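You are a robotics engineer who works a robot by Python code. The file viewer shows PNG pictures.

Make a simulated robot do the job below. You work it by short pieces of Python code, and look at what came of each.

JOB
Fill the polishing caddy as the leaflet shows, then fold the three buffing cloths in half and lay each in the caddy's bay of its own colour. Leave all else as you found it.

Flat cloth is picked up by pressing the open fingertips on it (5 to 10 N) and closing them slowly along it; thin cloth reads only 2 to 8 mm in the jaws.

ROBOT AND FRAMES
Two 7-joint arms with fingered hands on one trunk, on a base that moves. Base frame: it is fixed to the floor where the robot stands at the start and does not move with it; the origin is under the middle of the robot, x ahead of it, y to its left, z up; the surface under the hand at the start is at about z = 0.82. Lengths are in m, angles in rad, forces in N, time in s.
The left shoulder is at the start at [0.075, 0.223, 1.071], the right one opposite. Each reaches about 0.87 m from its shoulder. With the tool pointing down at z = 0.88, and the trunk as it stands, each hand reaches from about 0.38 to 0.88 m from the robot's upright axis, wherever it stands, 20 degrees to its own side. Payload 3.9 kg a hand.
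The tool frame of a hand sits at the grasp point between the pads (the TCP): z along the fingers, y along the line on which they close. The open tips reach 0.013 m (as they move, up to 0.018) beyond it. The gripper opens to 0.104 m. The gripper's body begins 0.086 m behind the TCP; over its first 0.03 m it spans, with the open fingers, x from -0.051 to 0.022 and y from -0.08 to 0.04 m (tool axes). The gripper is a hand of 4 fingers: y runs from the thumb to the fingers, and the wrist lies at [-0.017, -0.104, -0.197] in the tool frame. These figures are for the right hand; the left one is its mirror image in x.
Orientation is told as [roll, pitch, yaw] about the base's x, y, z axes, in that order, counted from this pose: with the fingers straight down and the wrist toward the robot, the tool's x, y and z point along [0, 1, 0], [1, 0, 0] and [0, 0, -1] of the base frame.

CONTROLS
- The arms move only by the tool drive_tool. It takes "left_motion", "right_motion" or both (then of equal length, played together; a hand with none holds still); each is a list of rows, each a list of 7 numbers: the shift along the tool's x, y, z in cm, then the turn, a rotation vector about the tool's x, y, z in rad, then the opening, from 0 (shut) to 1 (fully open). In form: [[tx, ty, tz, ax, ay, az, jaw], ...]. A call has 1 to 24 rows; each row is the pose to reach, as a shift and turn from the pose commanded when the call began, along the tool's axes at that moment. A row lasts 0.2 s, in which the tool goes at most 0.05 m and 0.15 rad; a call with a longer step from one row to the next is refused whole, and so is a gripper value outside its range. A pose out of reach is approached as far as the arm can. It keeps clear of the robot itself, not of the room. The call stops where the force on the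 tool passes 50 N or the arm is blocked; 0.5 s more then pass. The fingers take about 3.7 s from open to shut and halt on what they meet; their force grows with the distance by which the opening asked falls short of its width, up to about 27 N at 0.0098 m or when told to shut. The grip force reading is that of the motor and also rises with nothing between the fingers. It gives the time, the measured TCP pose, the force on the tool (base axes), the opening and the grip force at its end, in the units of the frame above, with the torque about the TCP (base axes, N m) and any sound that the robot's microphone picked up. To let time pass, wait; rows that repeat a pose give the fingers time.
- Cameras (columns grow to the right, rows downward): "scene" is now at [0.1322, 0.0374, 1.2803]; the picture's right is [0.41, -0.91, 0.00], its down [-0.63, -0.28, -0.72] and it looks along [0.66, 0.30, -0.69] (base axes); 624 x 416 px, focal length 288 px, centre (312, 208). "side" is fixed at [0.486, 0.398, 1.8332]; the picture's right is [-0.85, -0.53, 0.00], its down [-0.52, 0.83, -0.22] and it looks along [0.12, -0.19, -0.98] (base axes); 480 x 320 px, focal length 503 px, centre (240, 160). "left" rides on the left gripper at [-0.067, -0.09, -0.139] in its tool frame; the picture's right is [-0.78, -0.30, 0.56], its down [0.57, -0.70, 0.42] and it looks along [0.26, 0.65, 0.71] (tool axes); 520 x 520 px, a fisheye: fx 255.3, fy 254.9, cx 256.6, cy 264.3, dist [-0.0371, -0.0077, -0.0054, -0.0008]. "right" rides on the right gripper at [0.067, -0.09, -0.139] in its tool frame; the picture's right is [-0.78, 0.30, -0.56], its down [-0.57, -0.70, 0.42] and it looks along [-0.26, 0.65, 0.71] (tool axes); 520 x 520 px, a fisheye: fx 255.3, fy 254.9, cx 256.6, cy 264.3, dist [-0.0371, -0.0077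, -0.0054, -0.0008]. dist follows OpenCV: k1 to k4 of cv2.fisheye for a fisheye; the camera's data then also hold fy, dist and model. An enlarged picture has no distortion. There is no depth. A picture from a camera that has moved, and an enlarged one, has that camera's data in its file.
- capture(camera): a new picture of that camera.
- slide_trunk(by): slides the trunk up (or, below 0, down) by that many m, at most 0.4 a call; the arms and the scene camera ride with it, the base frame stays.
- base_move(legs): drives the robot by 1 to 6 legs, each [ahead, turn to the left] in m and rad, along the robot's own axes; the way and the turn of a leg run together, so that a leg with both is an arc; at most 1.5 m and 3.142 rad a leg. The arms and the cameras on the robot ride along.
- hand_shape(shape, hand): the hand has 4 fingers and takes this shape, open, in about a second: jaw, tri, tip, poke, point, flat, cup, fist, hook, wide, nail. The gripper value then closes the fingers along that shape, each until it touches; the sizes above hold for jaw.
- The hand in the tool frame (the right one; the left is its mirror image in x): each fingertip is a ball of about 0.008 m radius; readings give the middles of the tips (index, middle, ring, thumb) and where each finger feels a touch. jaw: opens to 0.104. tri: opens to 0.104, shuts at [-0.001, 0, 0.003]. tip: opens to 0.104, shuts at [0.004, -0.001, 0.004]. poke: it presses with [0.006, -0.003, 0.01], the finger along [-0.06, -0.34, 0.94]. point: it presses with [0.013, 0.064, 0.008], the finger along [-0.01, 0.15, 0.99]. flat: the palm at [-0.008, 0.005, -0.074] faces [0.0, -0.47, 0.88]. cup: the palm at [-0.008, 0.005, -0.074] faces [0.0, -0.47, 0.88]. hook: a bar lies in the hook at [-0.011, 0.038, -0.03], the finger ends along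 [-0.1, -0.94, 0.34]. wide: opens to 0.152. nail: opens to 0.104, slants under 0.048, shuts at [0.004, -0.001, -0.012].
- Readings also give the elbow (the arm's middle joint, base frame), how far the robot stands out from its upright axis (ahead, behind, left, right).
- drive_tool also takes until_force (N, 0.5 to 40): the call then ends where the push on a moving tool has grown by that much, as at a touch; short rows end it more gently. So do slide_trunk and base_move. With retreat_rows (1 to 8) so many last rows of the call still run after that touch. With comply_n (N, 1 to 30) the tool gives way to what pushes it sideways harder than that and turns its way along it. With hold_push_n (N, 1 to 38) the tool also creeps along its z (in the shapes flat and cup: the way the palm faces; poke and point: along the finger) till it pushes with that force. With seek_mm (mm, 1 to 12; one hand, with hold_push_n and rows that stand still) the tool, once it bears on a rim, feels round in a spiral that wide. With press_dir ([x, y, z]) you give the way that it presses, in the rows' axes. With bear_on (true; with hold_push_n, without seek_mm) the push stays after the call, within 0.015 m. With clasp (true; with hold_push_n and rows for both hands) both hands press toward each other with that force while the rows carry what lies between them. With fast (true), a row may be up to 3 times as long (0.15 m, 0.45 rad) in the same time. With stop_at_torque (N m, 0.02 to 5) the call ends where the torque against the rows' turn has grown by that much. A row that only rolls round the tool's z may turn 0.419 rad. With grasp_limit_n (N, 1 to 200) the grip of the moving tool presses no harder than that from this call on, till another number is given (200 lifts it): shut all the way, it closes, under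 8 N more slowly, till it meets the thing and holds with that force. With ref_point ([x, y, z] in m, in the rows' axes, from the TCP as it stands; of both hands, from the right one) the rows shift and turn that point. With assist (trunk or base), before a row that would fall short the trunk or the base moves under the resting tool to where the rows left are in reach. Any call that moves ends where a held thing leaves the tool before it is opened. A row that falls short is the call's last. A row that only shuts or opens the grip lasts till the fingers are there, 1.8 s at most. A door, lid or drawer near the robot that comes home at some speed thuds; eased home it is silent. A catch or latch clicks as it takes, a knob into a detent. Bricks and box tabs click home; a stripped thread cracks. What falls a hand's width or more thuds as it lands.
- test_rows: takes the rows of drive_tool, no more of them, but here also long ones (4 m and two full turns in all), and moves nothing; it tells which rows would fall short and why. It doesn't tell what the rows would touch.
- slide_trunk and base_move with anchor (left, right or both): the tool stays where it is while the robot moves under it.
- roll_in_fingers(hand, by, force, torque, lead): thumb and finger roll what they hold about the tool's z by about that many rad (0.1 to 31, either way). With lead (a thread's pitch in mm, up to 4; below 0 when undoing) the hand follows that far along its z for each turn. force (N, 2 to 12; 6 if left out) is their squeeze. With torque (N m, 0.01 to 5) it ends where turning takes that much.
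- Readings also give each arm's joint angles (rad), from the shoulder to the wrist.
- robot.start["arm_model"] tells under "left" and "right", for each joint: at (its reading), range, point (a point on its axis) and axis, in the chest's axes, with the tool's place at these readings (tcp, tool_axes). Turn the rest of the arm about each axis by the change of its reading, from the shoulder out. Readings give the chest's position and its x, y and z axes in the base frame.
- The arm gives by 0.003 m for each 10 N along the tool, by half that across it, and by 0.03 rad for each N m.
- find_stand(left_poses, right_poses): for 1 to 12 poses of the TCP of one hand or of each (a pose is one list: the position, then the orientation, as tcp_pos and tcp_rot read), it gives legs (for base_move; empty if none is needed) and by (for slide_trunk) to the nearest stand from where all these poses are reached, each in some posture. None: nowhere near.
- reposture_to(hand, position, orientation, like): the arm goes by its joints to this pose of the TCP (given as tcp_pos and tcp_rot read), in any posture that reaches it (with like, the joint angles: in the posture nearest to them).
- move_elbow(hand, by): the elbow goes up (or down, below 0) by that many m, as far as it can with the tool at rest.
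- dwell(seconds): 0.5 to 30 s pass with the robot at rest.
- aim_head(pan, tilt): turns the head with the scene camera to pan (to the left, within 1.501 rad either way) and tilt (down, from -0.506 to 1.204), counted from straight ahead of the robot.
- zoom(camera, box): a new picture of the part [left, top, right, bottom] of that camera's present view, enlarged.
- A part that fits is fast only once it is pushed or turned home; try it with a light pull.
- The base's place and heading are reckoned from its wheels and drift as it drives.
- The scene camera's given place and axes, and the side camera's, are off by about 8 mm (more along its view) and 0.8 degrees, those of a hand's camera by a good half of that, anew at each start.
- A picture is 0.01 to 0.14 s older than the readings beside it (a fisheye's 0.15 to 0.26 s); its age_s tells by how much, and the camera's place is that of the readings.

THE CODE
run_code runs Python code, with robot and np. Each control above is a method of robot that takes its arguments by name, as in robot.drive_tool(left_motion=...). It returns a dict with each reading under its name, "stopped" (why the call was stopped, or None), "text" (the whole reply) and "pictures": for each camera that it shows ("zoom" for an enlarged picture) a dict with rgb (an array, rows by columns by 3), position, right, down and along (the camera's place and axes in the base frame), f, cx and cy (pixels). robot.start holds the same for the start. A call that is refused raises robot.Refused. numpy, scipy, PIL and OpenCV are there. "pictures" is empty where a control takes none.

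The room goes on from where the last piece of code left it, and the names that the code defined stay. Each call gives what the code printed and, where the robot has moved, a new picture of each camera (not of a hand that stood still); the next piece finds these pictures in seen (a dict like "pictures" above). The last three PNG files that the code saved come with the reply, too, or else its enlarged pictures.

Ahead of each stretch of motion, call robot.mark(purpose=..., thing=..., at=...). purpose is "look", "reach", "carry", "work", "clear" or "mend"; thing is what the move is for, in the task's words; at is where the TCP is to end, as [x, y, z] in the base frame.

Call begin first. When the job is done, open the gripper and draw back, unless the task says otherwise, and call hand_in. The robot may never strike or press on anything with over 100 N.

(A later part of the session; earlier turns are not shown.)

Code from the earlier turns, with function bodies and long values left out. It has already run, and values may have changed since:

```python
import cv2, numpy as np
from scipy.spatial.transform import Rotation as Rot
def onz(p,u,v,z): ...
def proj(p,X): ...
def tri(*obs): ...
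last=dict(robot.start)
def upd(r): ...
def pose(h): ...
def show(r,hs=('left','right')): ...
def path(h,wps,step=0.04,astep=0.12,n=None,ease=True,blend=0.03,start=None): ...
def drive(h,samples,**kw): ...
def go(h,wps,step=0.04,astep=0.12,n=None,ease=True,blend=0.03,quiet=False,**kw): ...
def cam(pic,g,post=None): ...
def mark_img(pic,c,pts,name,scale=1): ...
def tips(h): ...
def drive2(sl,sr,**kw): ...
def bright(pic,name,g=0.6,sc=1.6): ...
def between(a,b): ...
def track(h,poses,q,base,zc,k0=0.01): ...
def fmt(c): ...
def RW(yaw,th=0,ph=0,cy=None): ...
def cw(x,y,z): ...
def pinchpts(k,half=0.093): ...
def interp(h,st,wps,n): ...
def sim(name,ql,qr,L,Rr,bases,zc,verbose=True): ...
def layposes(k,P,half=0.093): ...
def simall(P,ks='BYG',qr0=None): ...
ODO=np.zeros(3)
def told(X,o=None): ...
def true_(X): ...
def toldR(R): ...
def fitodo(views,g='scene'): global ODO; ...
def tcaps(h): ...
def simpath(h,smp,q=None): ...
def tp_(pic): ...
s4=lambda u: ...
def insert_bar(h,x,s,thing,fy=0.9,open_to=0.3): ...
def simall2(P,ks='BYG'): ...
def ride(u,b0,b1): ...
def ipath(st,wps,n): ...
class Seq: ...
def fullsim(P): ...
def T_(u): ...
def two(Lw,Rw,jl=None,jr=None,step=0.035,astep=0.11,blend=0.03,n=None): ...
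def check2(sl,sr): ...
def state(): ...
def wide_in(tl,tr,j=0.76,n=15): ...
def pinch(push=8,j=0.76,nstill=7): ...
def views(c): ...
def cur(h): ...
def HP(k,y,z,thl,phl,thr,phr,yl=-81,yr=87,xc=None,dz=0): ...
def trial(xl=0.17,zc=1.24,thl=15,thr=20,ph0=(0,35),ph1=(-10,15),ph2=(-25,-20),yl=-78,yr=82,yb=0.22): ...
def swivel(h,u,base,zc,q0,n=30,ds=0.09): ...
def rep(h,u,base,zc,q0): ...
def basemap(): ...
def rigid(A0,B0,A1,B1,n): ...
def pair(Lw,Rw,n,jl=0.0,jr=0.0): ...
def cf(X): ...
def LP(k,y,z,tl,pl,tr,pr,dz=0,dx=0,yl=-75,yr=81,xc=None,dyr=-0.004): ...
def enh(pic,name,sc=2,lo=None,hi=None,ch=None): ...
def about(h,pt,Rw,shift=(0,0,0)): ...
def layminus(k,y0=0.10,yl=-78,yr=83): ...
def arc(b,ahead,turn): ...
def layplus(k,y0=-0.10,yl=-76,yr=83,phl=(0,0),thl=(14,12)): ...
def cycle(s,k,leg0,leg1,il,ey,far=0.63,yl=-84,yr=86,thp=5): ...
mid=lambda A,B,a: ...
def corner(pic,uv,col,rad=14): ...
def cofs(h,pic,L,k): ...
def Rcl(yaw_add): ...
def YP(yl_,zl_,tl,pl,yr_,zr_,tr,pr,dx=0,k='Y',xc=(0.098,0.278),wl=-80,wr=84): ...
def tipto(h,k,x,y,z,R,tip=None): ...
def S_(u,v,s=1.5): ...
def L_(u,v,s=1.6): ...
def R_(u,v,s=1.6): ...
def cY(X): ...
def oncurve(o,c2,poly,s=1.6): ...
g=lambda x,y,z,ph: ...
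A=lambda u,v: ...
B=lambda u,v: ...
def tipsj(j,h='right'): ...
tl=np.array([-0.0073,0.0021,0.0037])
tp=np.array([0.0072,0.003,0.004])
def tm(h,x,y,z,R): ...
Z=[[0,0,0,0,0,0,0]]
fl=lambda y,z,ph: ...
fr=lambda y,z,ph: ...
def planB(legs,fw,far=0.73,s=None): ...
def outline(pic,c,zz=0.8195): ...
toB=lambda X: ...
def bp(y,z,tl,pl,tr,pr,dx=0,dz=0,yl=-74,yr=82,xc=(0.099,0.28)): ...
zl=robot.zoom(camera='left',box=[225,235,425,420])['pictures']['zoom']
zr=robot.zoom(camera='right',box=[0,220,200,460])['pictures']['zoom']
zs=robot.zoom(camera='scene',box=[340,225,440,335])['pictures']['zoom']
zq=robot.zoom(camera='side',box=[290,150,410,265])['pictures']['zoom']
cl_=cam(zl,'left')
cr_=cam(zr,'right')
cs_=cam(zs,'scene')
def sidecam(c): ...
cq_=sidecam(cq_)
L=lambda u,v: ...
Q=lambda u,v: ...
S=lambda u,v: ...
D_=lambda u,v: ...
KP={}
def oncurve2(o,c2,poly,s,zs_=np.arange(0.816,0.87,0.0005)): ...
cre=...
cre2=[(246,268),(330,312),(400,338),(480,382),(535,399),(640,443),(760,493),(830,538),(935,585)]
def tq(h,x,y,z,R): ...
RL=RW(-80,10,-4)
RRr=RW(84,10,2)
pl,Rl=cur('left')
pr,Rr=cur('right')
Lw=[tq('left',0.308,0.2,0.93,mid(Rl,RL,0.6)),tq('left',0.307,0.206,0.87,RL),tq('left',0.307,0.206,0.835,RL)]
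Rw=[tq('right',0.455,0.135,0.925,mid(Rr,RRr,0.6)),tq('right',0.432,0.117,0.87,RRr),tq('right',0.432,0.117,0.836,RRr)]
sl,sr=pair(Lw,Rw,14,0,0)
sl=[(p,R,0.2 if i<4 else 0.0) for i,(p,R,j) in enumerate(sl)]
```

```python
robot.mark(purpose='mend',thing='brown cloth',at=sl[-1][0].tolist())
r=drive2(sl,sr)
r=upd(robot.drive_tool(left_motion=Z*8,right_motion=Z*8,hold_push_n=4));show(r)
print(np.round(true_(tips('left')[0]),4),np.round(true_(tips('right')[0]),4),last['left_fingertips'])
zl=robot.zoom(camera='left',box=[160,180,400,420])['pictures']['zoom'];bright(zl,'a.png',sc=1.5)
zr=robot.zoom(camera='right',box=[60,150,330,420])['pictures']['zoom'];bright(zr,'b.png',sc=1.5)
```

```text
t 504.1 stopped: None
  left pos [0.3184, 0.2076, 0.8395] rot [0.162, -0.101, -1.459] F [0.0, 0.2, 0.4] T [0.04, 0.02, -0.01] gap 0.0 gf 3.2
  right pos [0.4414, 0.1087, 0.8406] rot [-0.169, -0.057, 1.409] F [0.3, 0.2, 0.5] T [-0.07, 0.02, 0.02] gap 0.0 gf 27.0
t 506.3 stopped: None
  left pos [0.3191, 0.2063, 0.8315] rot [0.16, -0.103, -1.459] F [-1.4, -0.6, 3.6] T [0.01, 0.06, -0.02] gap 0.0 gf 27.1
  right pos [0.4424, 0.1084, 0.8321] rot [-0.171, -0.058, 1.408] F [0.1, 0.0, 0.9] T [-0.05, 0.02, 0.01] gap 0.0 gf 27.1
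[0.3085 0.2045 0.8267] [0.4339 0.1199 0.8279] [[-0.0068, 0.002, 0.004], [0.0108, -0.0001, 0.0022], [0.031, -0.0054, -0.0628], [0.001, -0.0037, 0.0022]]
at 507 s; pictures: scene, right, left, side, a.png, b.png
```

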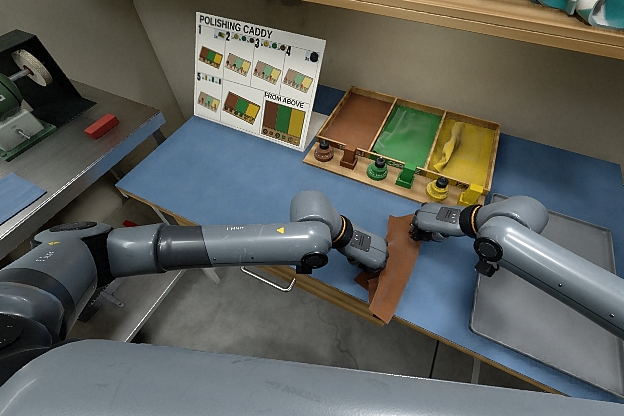

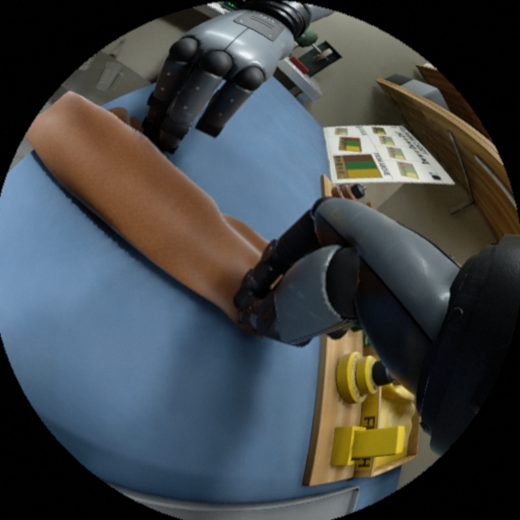

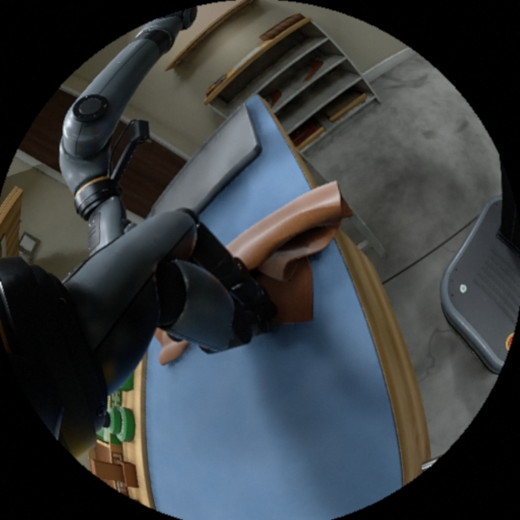

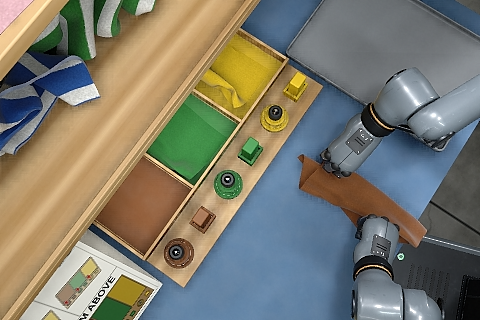

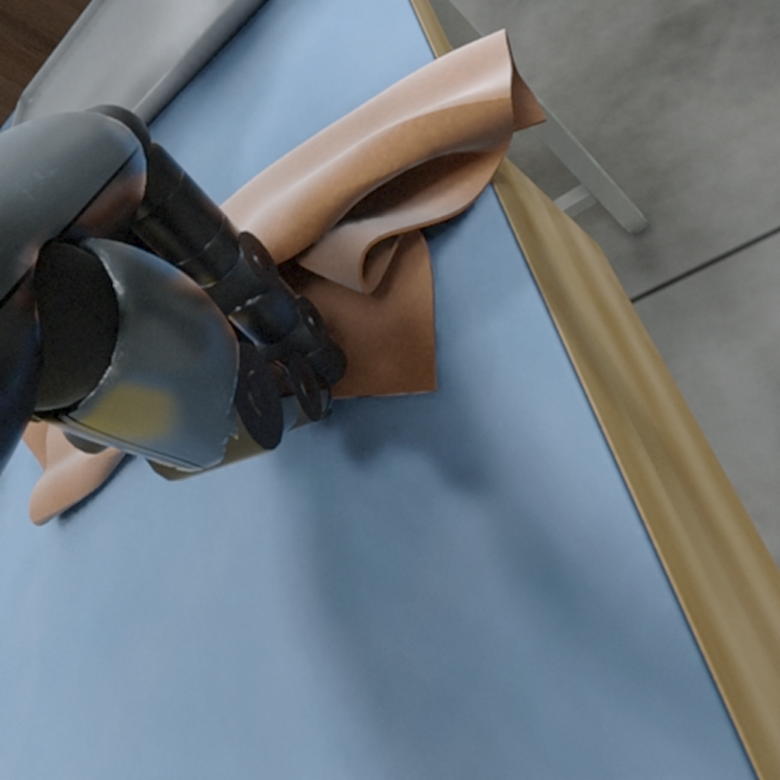

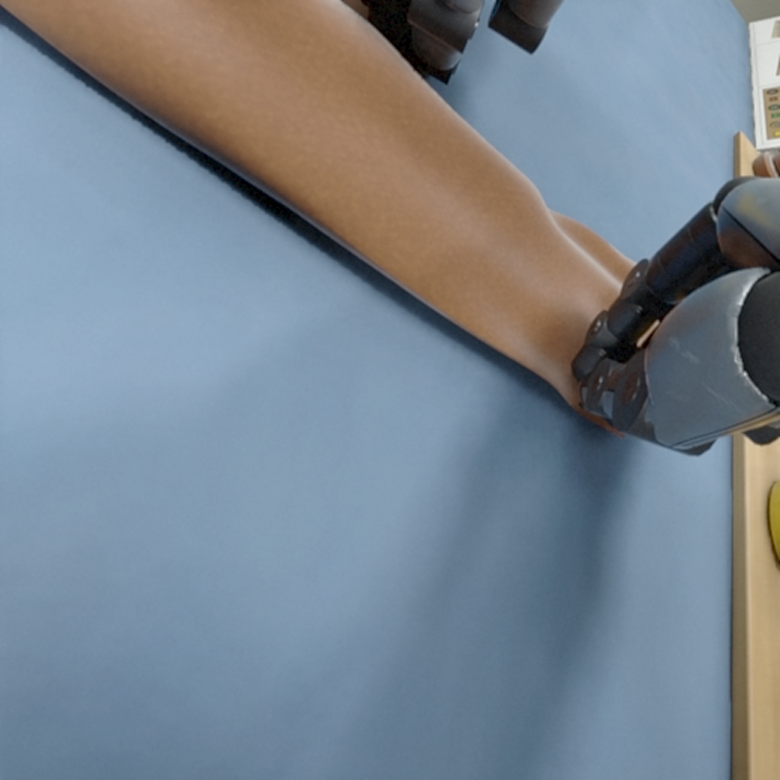

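```python
r=upd(robot.drive_tool(right_motion=[[0,0,0.12,0,0,0,0]]*4,hold_push_n=4));show(r,('right',))
pl,Rl=cur('left')
w=T_((pl+[0.008,0.14,0],Rl))
r=go('left',[(w[0],w[1],0)],n=14,hold_push_n=4);print(last['right_force'])
zq=robot.zoom(camera='side',box=[240,130,440,320])['pictures']['zoom'];enh(zq,'a.png',2.2)
zs=robot.zoom(camera='scene',box=[290,185,450,335])['pictures']['zoom'];enh(zs,'b.png',1.8)
zl=robot.zoom(camera='left',box=[140,130,400,390])['pictures']['zoom'];bright(zl,'c.png',sc=1.6)
```

```text
t 509.8 stopped: None
  right pos [0.4432, 0.1091, 0.8301] rot [-0.171, -0.059, 1.41] F [-0.4, -0.5, 3.6] T [-0.06, 0.07, 0.04] gap 0.0 gf 27.3
t 513.1 stopped: None
  left pos [0.3306, 0.3442, 0.8316] rot [0.162, -0.105, -1.459] F [-0.1, -3.6, 5.4] T [-0.03, 0.02, 0.03] gap 0.0 gf 26.7
[-0.1, 0.4, 3.6]
at 514 s; pictures: scene, left, side, a.png, b.png, c.png
```

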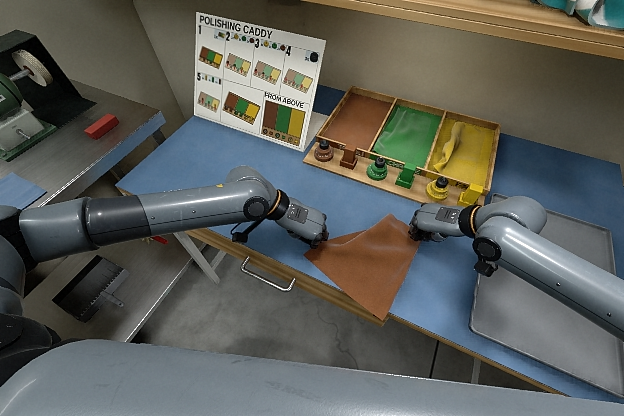

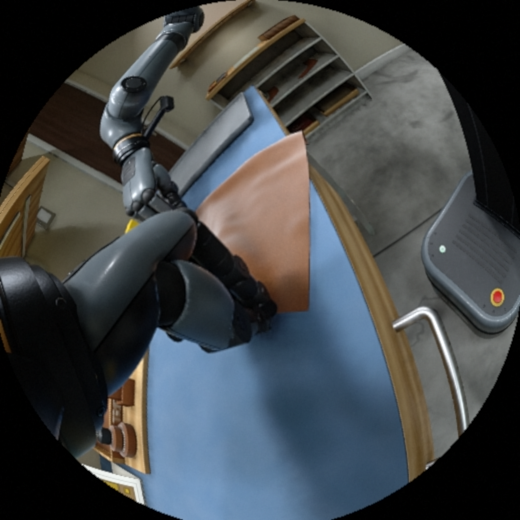

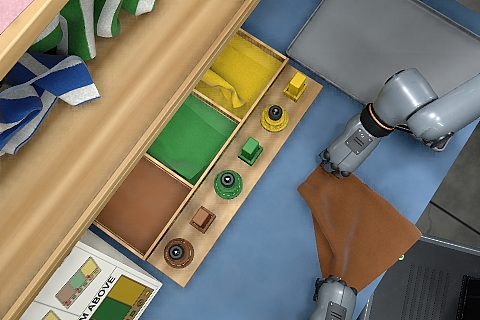

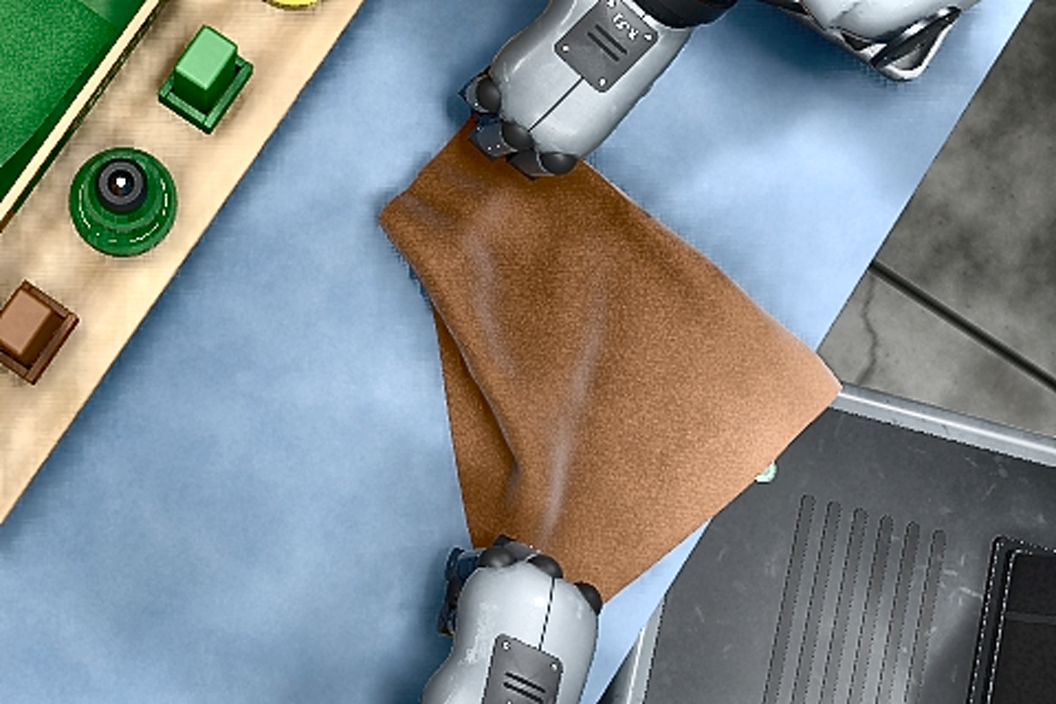

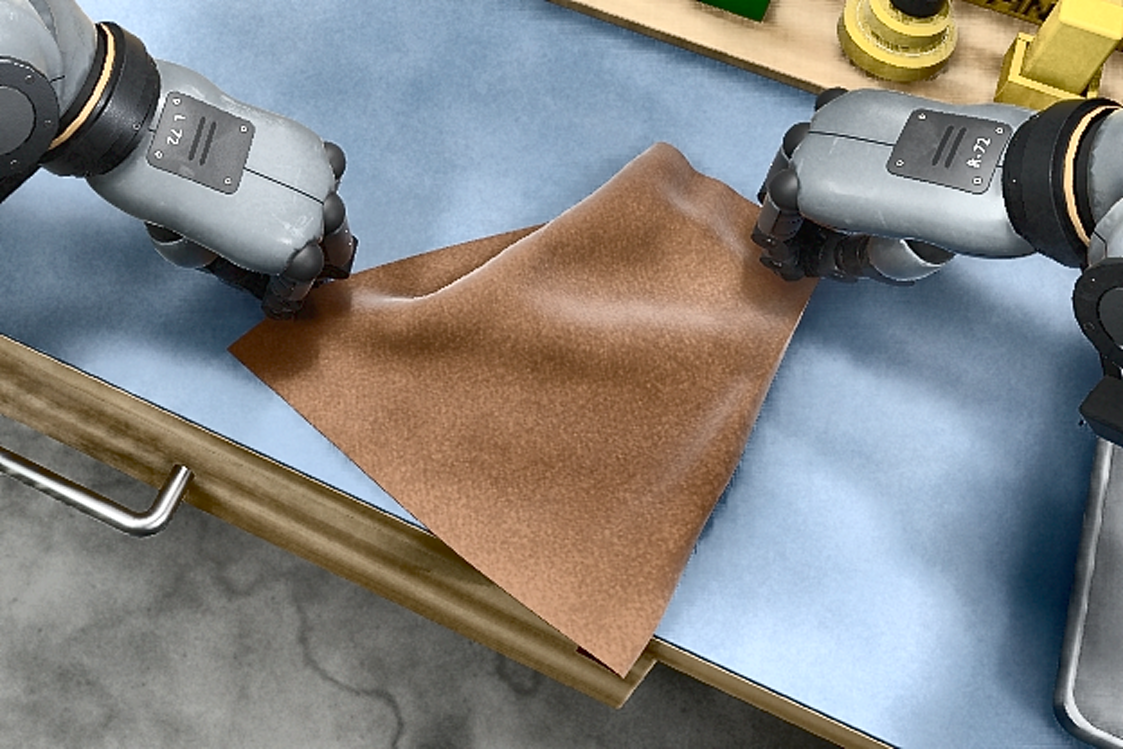

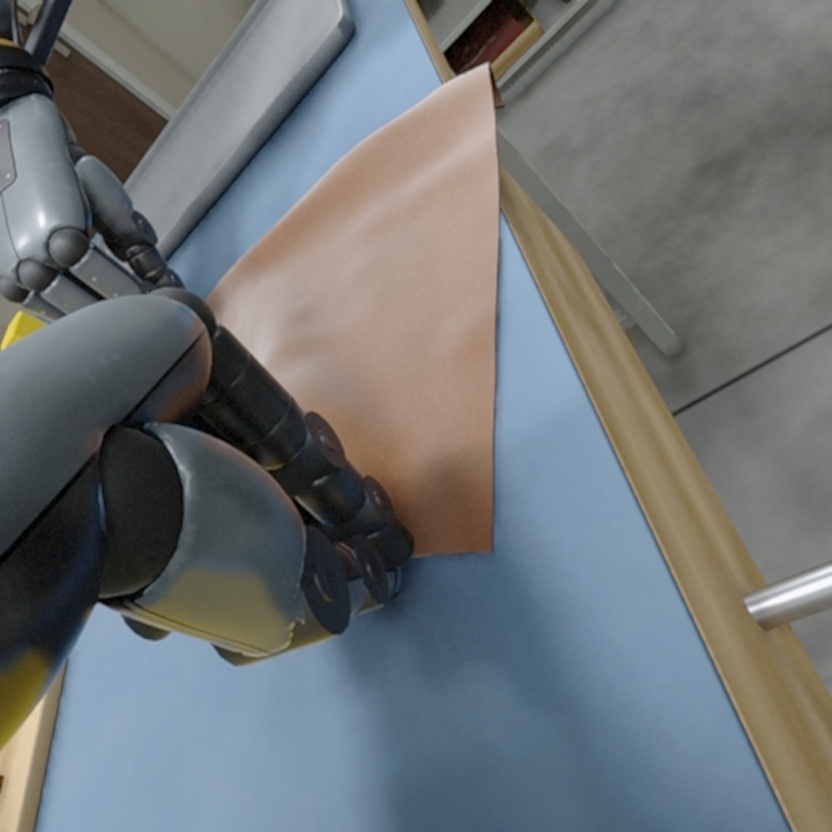

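```python
cs_=cam(zs,'scene');cq_=cam(zq,'side')
for nm,uv,z_ in [('D',(228,349),.82),('hem1',(360,272),.82),('hem2',(450,245),.82),('hemX',(545,225),.82),('E',(663,141),.835),('B',(623,678),.82),('fold',(425,296),.83),('fold',(500,255),.83)]:
    print(nm,np.round(true_(onz(cs_,uv[0]/1.8,uv[1]/1.8,z_)),4))
for nm,uv,z_ in [('hem',(470,545),.82),('hem',(450,420),.82),('hemX',(433,310),.82),('E',(380,217),.835),('fold',(515,465),.83),('fold',(470,375),.83),('B',(842,388),.82)]:
    print(nm,np.round(onz(cq_,uv[0]/2.2,uv[1]/2.2,z_),4))
```

```text
D [0.2915 0.3554 0.82  ]
hem1 [0.3551 0.3133 0.82  ]
hem2 [0.387  0.2778 0.82  ]
hemX [0.4167 0.2381 0.82  ]
E [0.4786 0.1974 0.835 ]
B [0.2208 0.1423 0.82  ]
fold [0.35   0.2782 0.83  ]
fold [0.3856 0.2525 0.83  ]
hem [0.3516 0.3217 0.82  ]
hem [0.3932 0.2711 0.82  ]
hemX [0.4305 0.2251 0.82  ]
E [0.4808 0.1995 0.835 ]
fold [0.3534 0.2744 0.83  ]
fold [0.397  0.2463 0.83  ]
B [0.2239 0.1451 0.82  ]
at 514 s; pictures: none, as the robot has not moved
```

```python
pl,Rl=cur('left');RL=RW(-86,10,-8)
W=[(pl+[0.003,0,0.016],Rl),tq('left',0.37,0.292,0.848,RL),tq('left',0.379,0.279,0.84,RL),tq('left',0.379,0.279,0.8275,RL)]
W=[T_(w) for w in W]
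r=go('left',[(w[0],w[1],0) for w in W],n=7,blend=0.008)
r=upd(robot.drive_tool(left_motion=Z*3,hold_push_n=4));show(r,('left',))
print(np.round(true_(tips('left')[0]),4))
zs=robot.zoom(camera='scene',box=[310,195,420,290])['pictures']['zoom'];enh(zs,'b.png',1.8)
zl=robot.zoom(camera='left',box=[190,240,340,390])['pictures']['zoom'];bright(zl,'c.png',sc=1.4)
```

```text
t 518.0 stopped: None
  left pos [0.3922, 0.2805, 0.8311] rot [0.166, -0.149, -1.564] F [-1.0, -0.8, 5.6] T [-0.04, 0.07, 0.01] gap 0.0 gf 27.0
t 518.8 stopped: None
  left pos [0.392, 0.2807, 0.8311] rot [0.166, -0.147, -1.564] F [0.8, -0.4, 3.5] T [0.01, 0.01, 0.03] gap 0.0 gf 27.1
[0.38   0.279  0.8265]
at 519 s; pictures: scene, left, side, b.png, c.png
```

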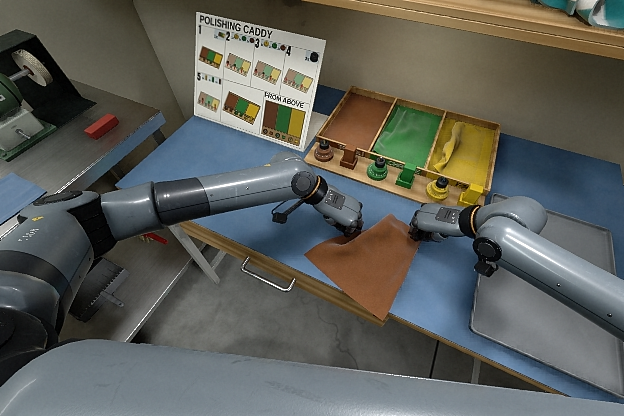

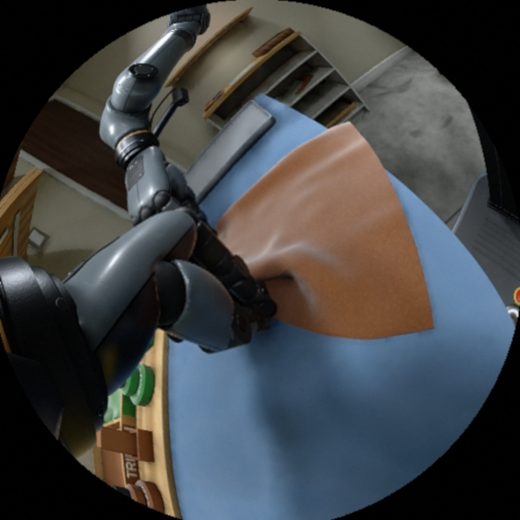

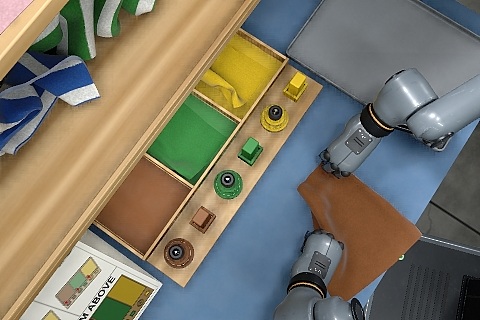

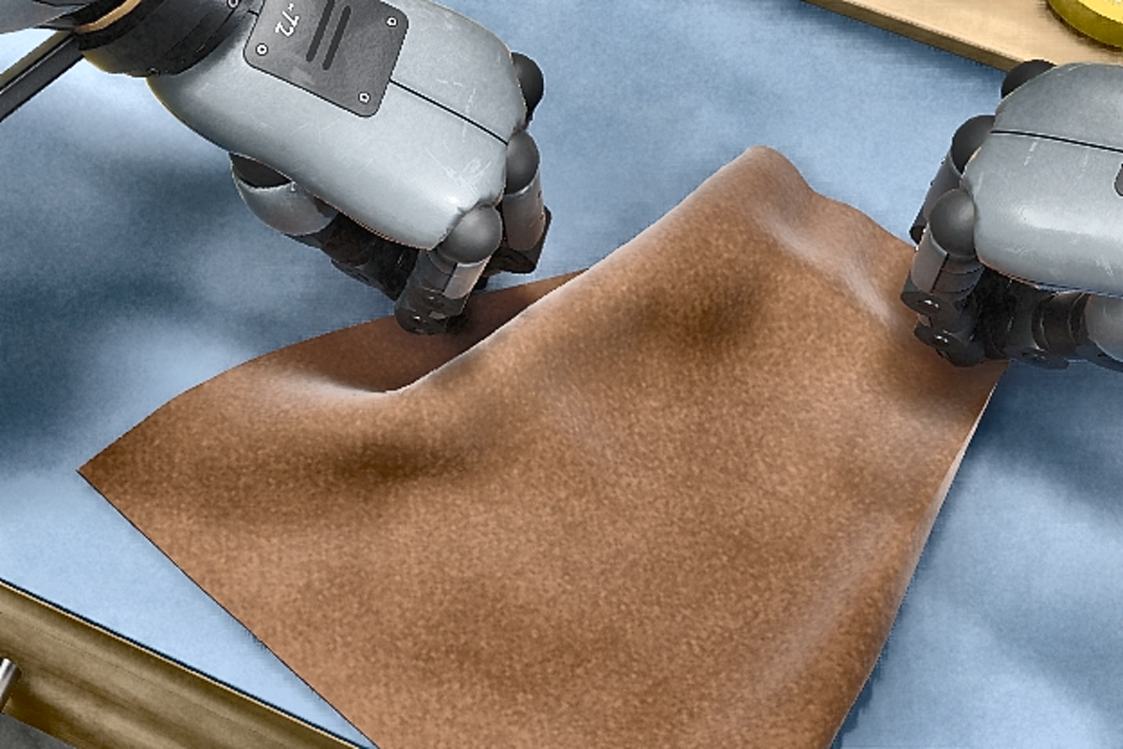

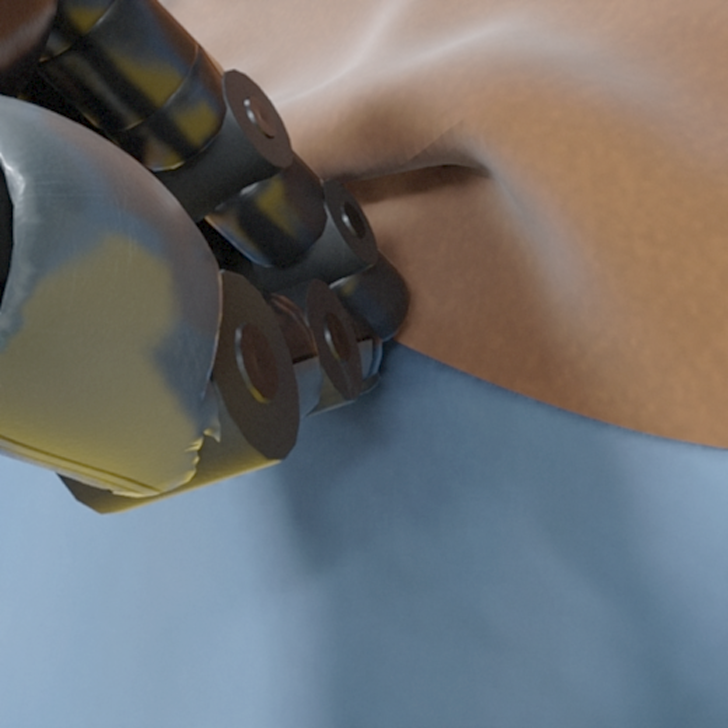

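```python
pl,Rl=cur('left')
w=T_((pl+[0.04,0.062,0],Rl))
r=go('left',[(w[0],w[1],0)],n=9,hold_push_n=4);print(last['right_force'])
zq=robot.zoom(camera='side',box=[240,130,440,320])['pictures']['zoom'];enh(zq,'a.png',2.2)
zs=robot.zoom(camera='scene',box=[290,185,450,335])['pictures']['zoom'];enh(zs,'b.png',1.8)
zr=robot.zoom(camera='right',box=[20,90,340,410])['pictures']['zoom'];bright(zr,'c.png',sc=1.6)
```

```text
t 523.5 stopped: None
  left pos [0.4322, 0.34, 0.831] rot [0.164, -0.15, -1.566] F [-2.0, -3.4, 4.9] T [-0.02, 0.06, -0.01] gap 0.0 gf 27.1
[1.2, 0.7, 3.3]
at 525 s; pictures: scene, left, side, a.png, b.png, c.png
```

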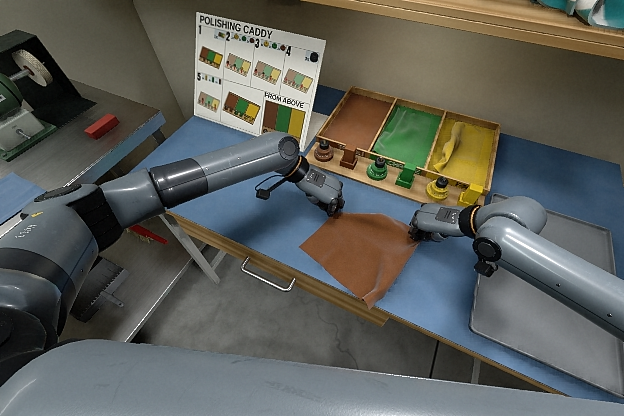

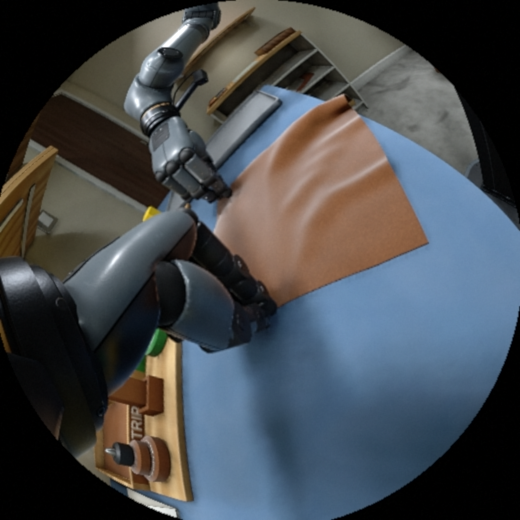

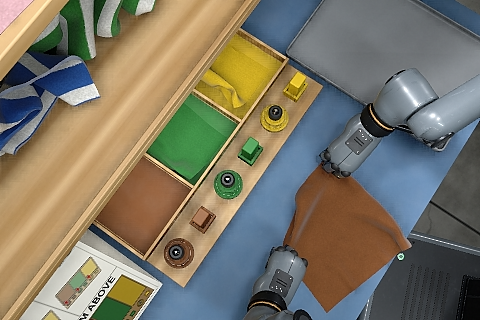

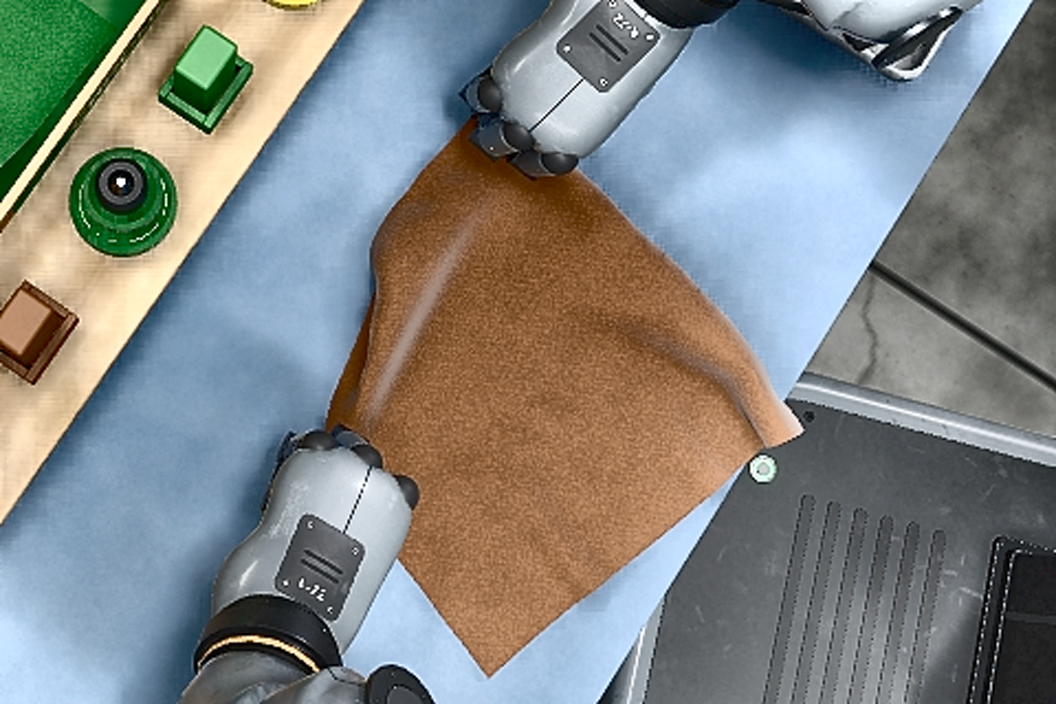

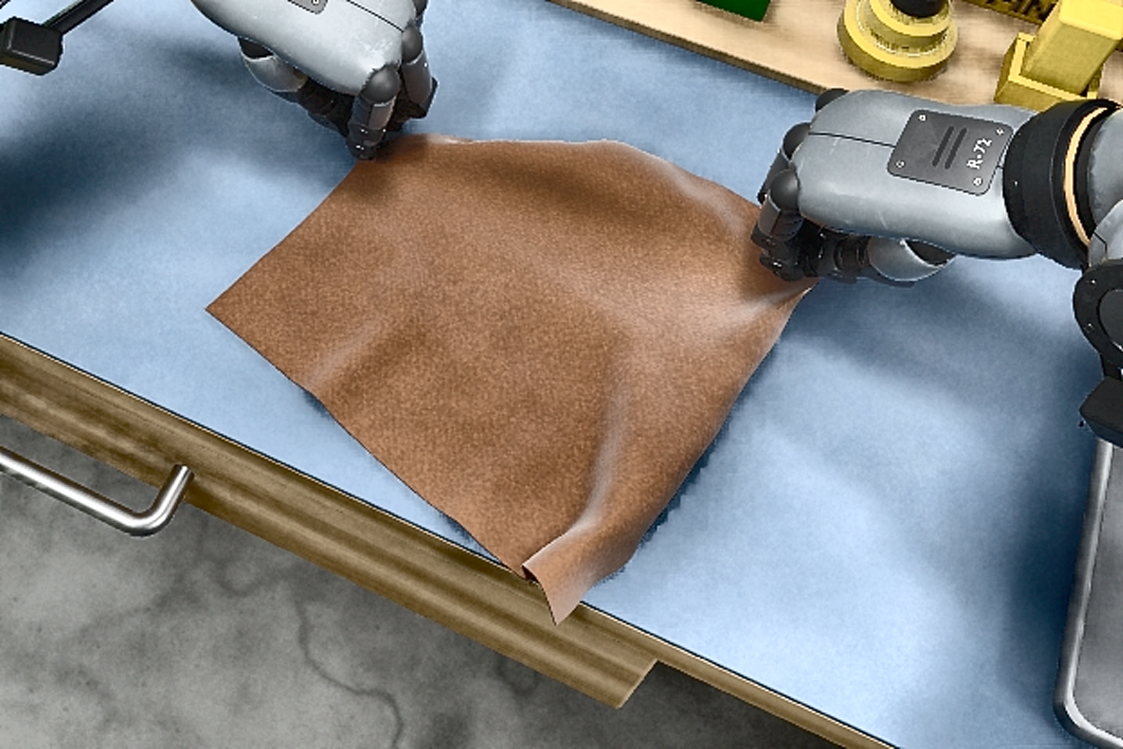

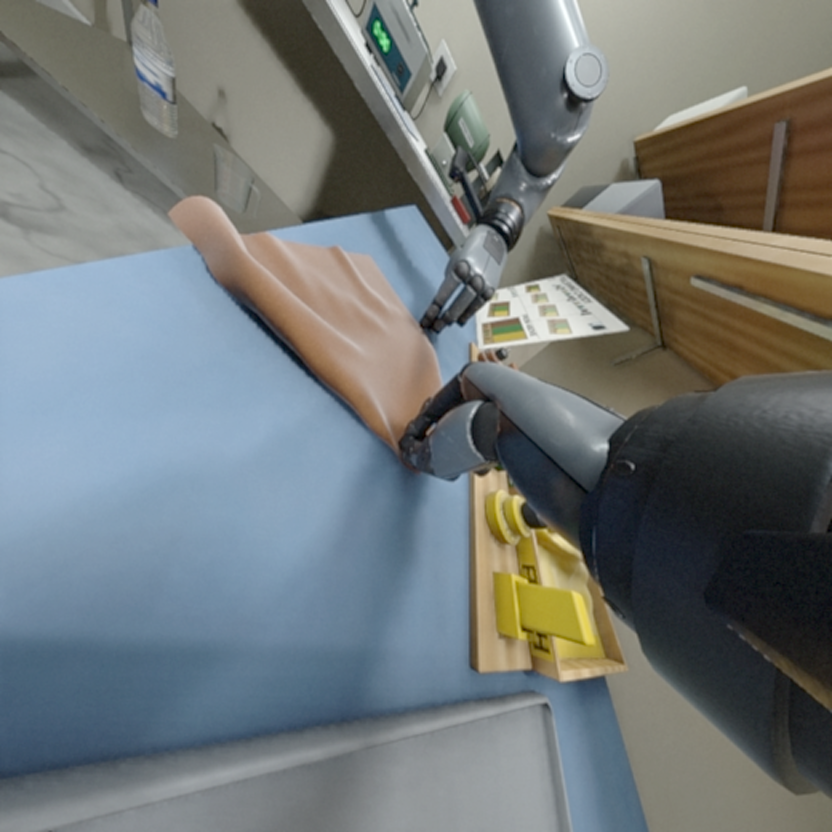

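```python
zq=robot.zoom(camera='side',box=[270,180,330,260])['pictures']['zoom'];enh(zq,'a.png',3)
zs2=robot.zoom(camera='scene',box=[335,200,415,245])['pictures']['zoom'];enh(zs2,'b.png',1.8)
zl=robot.zoom(camera='left',box=[290,75,400,185])['pictures']['zoom'];bright(zl,'c.png',sc=1.6)
```

```text
at 528 s; pictures: a.png, b.png, c.png
```

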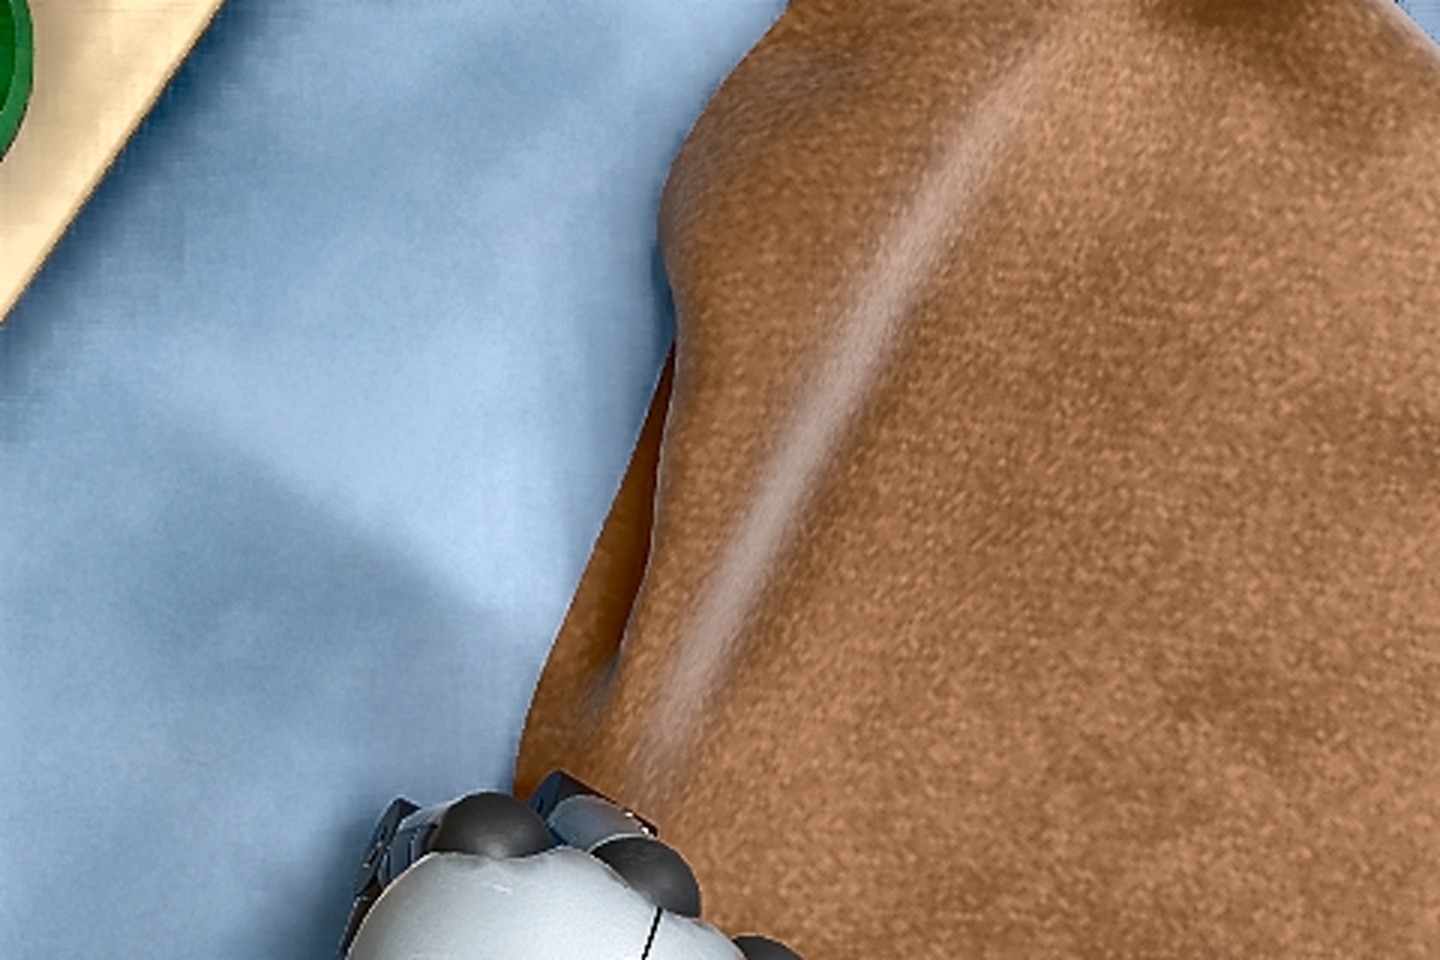

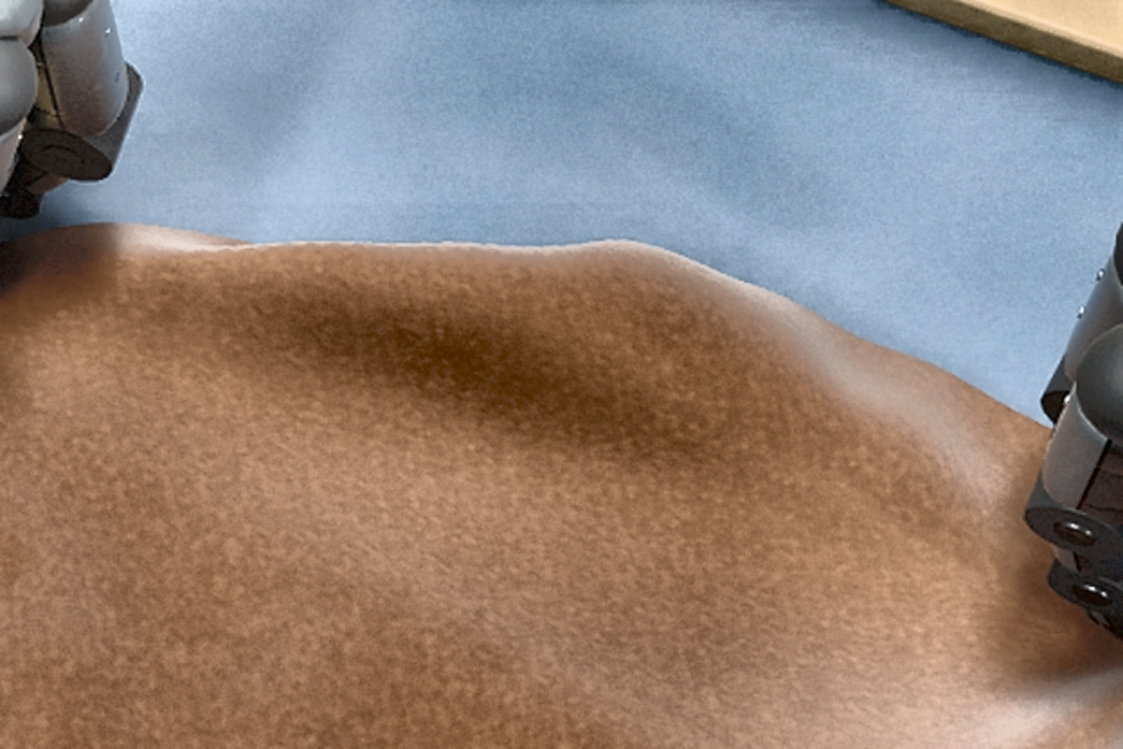

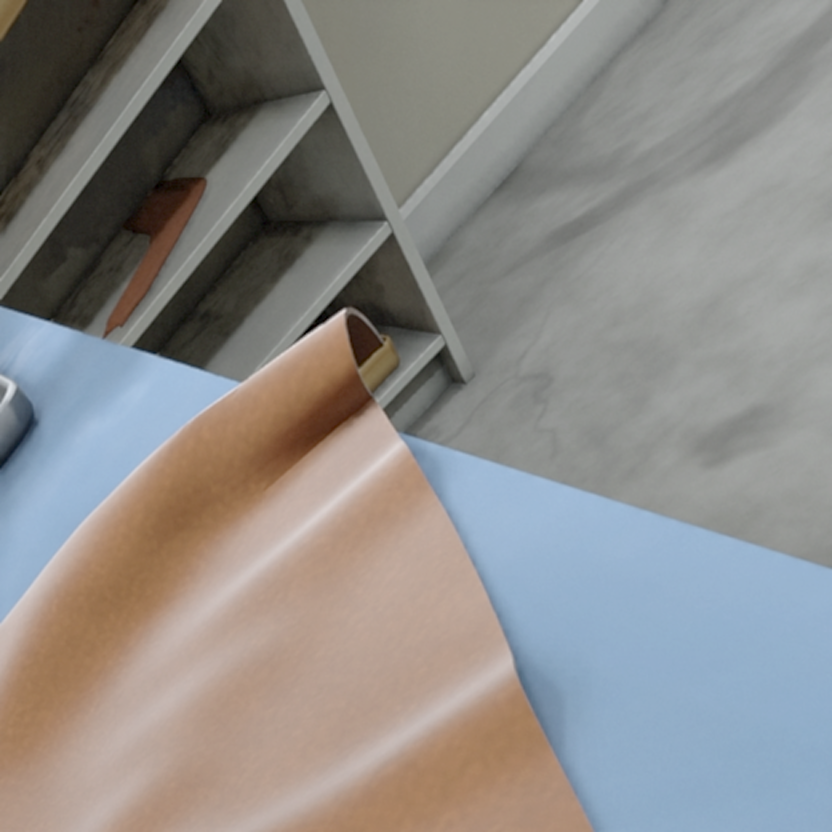

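```python
cq_=cam(zq,'side')
for nm,uv,z_ in [('hem',(520,750),.82),('hem',(570,600),.82),('hem',(620,480),.82),('hemX',(675,345),.82),('fold',(620,660),.828),('fold',(655,500),.83),('fold',(678,320),.832),('E',(660,215),.835)]:
    print(nm,np.round(onz(cq_,uv[0]/3,uv[1]/3,z_),4))
print(np.round(true_(tips('left')[0]),4))
cs_=cam(zs2,'scene')
for uv in [(60,226),(120,225),(250,243)]: print(np.round(true_(onz(cs_,uv[0]/1.8,uv[1]/1.8,0.82)),4))
cs_=cam(zs,'scene')
for uv in [(207,309),(365,160),(556,624)]: print(np.round(true_(onz(cs_,uv[0]/1.8,uv[1]/1.8,0.82)),4))
```

```text
hem [0.4495 0.3044 0.82  ]
hem [0.4552 0.2789 0.82  ]
hem [0.4583 0.2574 0.82  ]
hemX [0.462  0.2332 0.82  ]
fold [0.4434 0.2839 0.828 ]
fold [0.452  0.2586 0.83  ]
fold [0.4641 0.2313 0.832 ]
E [0.4756 0.2184 0.835 ]
[0.4198 0.3384 0.826 ]
[0.441  0.3206 0.82  ]
[0.4456 0.3104 0.82  ]
[0.4513 0.2868 0.82  ]
[0.3066 0.3738 0.82  ]
[0.4171 0.3354 0.82  ]
[0.2306 0.1743 0.82  ]
at 528 s; pictures: none, as the robot has not moved
```

```python
pl,Rl=cur('left');RL=RW(-86,4,-8)
W=[(pl+[0.004,0,0.016],Rl),tq('left',0.468,0.30,0.848,RL),tq('left',0.478,0.262,0.838,RL),tq('left',0.474,0.257,0.8305,RL),tq('left',0.449,0.254,0.8305,RL)]
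W=[T_(w) for w in W]
sl=path('left',[(w[0],w[1],0) for w in W],n=11,blend=0.005)
pr,Rr=pose('right')
if check2(sl,[(pr,Rr,0)]*len(sl)):
    r=drive('left',sl)
    r=upd(robot.drive_tool(left_motion=[[0,0,0.2,0,0,0,0]]*4,hold_push_n=4));show(r,('left',))
    print(np.round(true_(tips('left')[0]),4))
    zs=robot.zoom(camera='scene',box=[325,185,425,260])['pictures']['zoom'];enh(zs,'b.png',1.8)
    zl=robot.zoom(camera='left',box=[190,240,340,390])['pictures']['zoom'];bright(zl,'c.png',sc=1.4)
```

```text
model    err 0.000 0.000 marg 0.79 0.42 Lrow 0.057(palm2) LR 0.054(fing/fing)
      [ 0.92  0.45 -1.07  1.33  1.7  -0.99 -1.14] [ 0.13  1.14 -0.66  2.1   1.06 -0.66 -0.45]
11 every row is in reach
t 533.9 stopped: None
  left pos [0.4621, 0.2552, 0.8302] rot [0.056, -0.138, -1.56] F [-1.7, 1.6, 4.5] T [0.02, 0.07, -0.01] gap 0.0 gf 27.2
[0.4499 0.2556 0.8261]
at 535 s; pictures: scene, left, side, b.png, c.png
```

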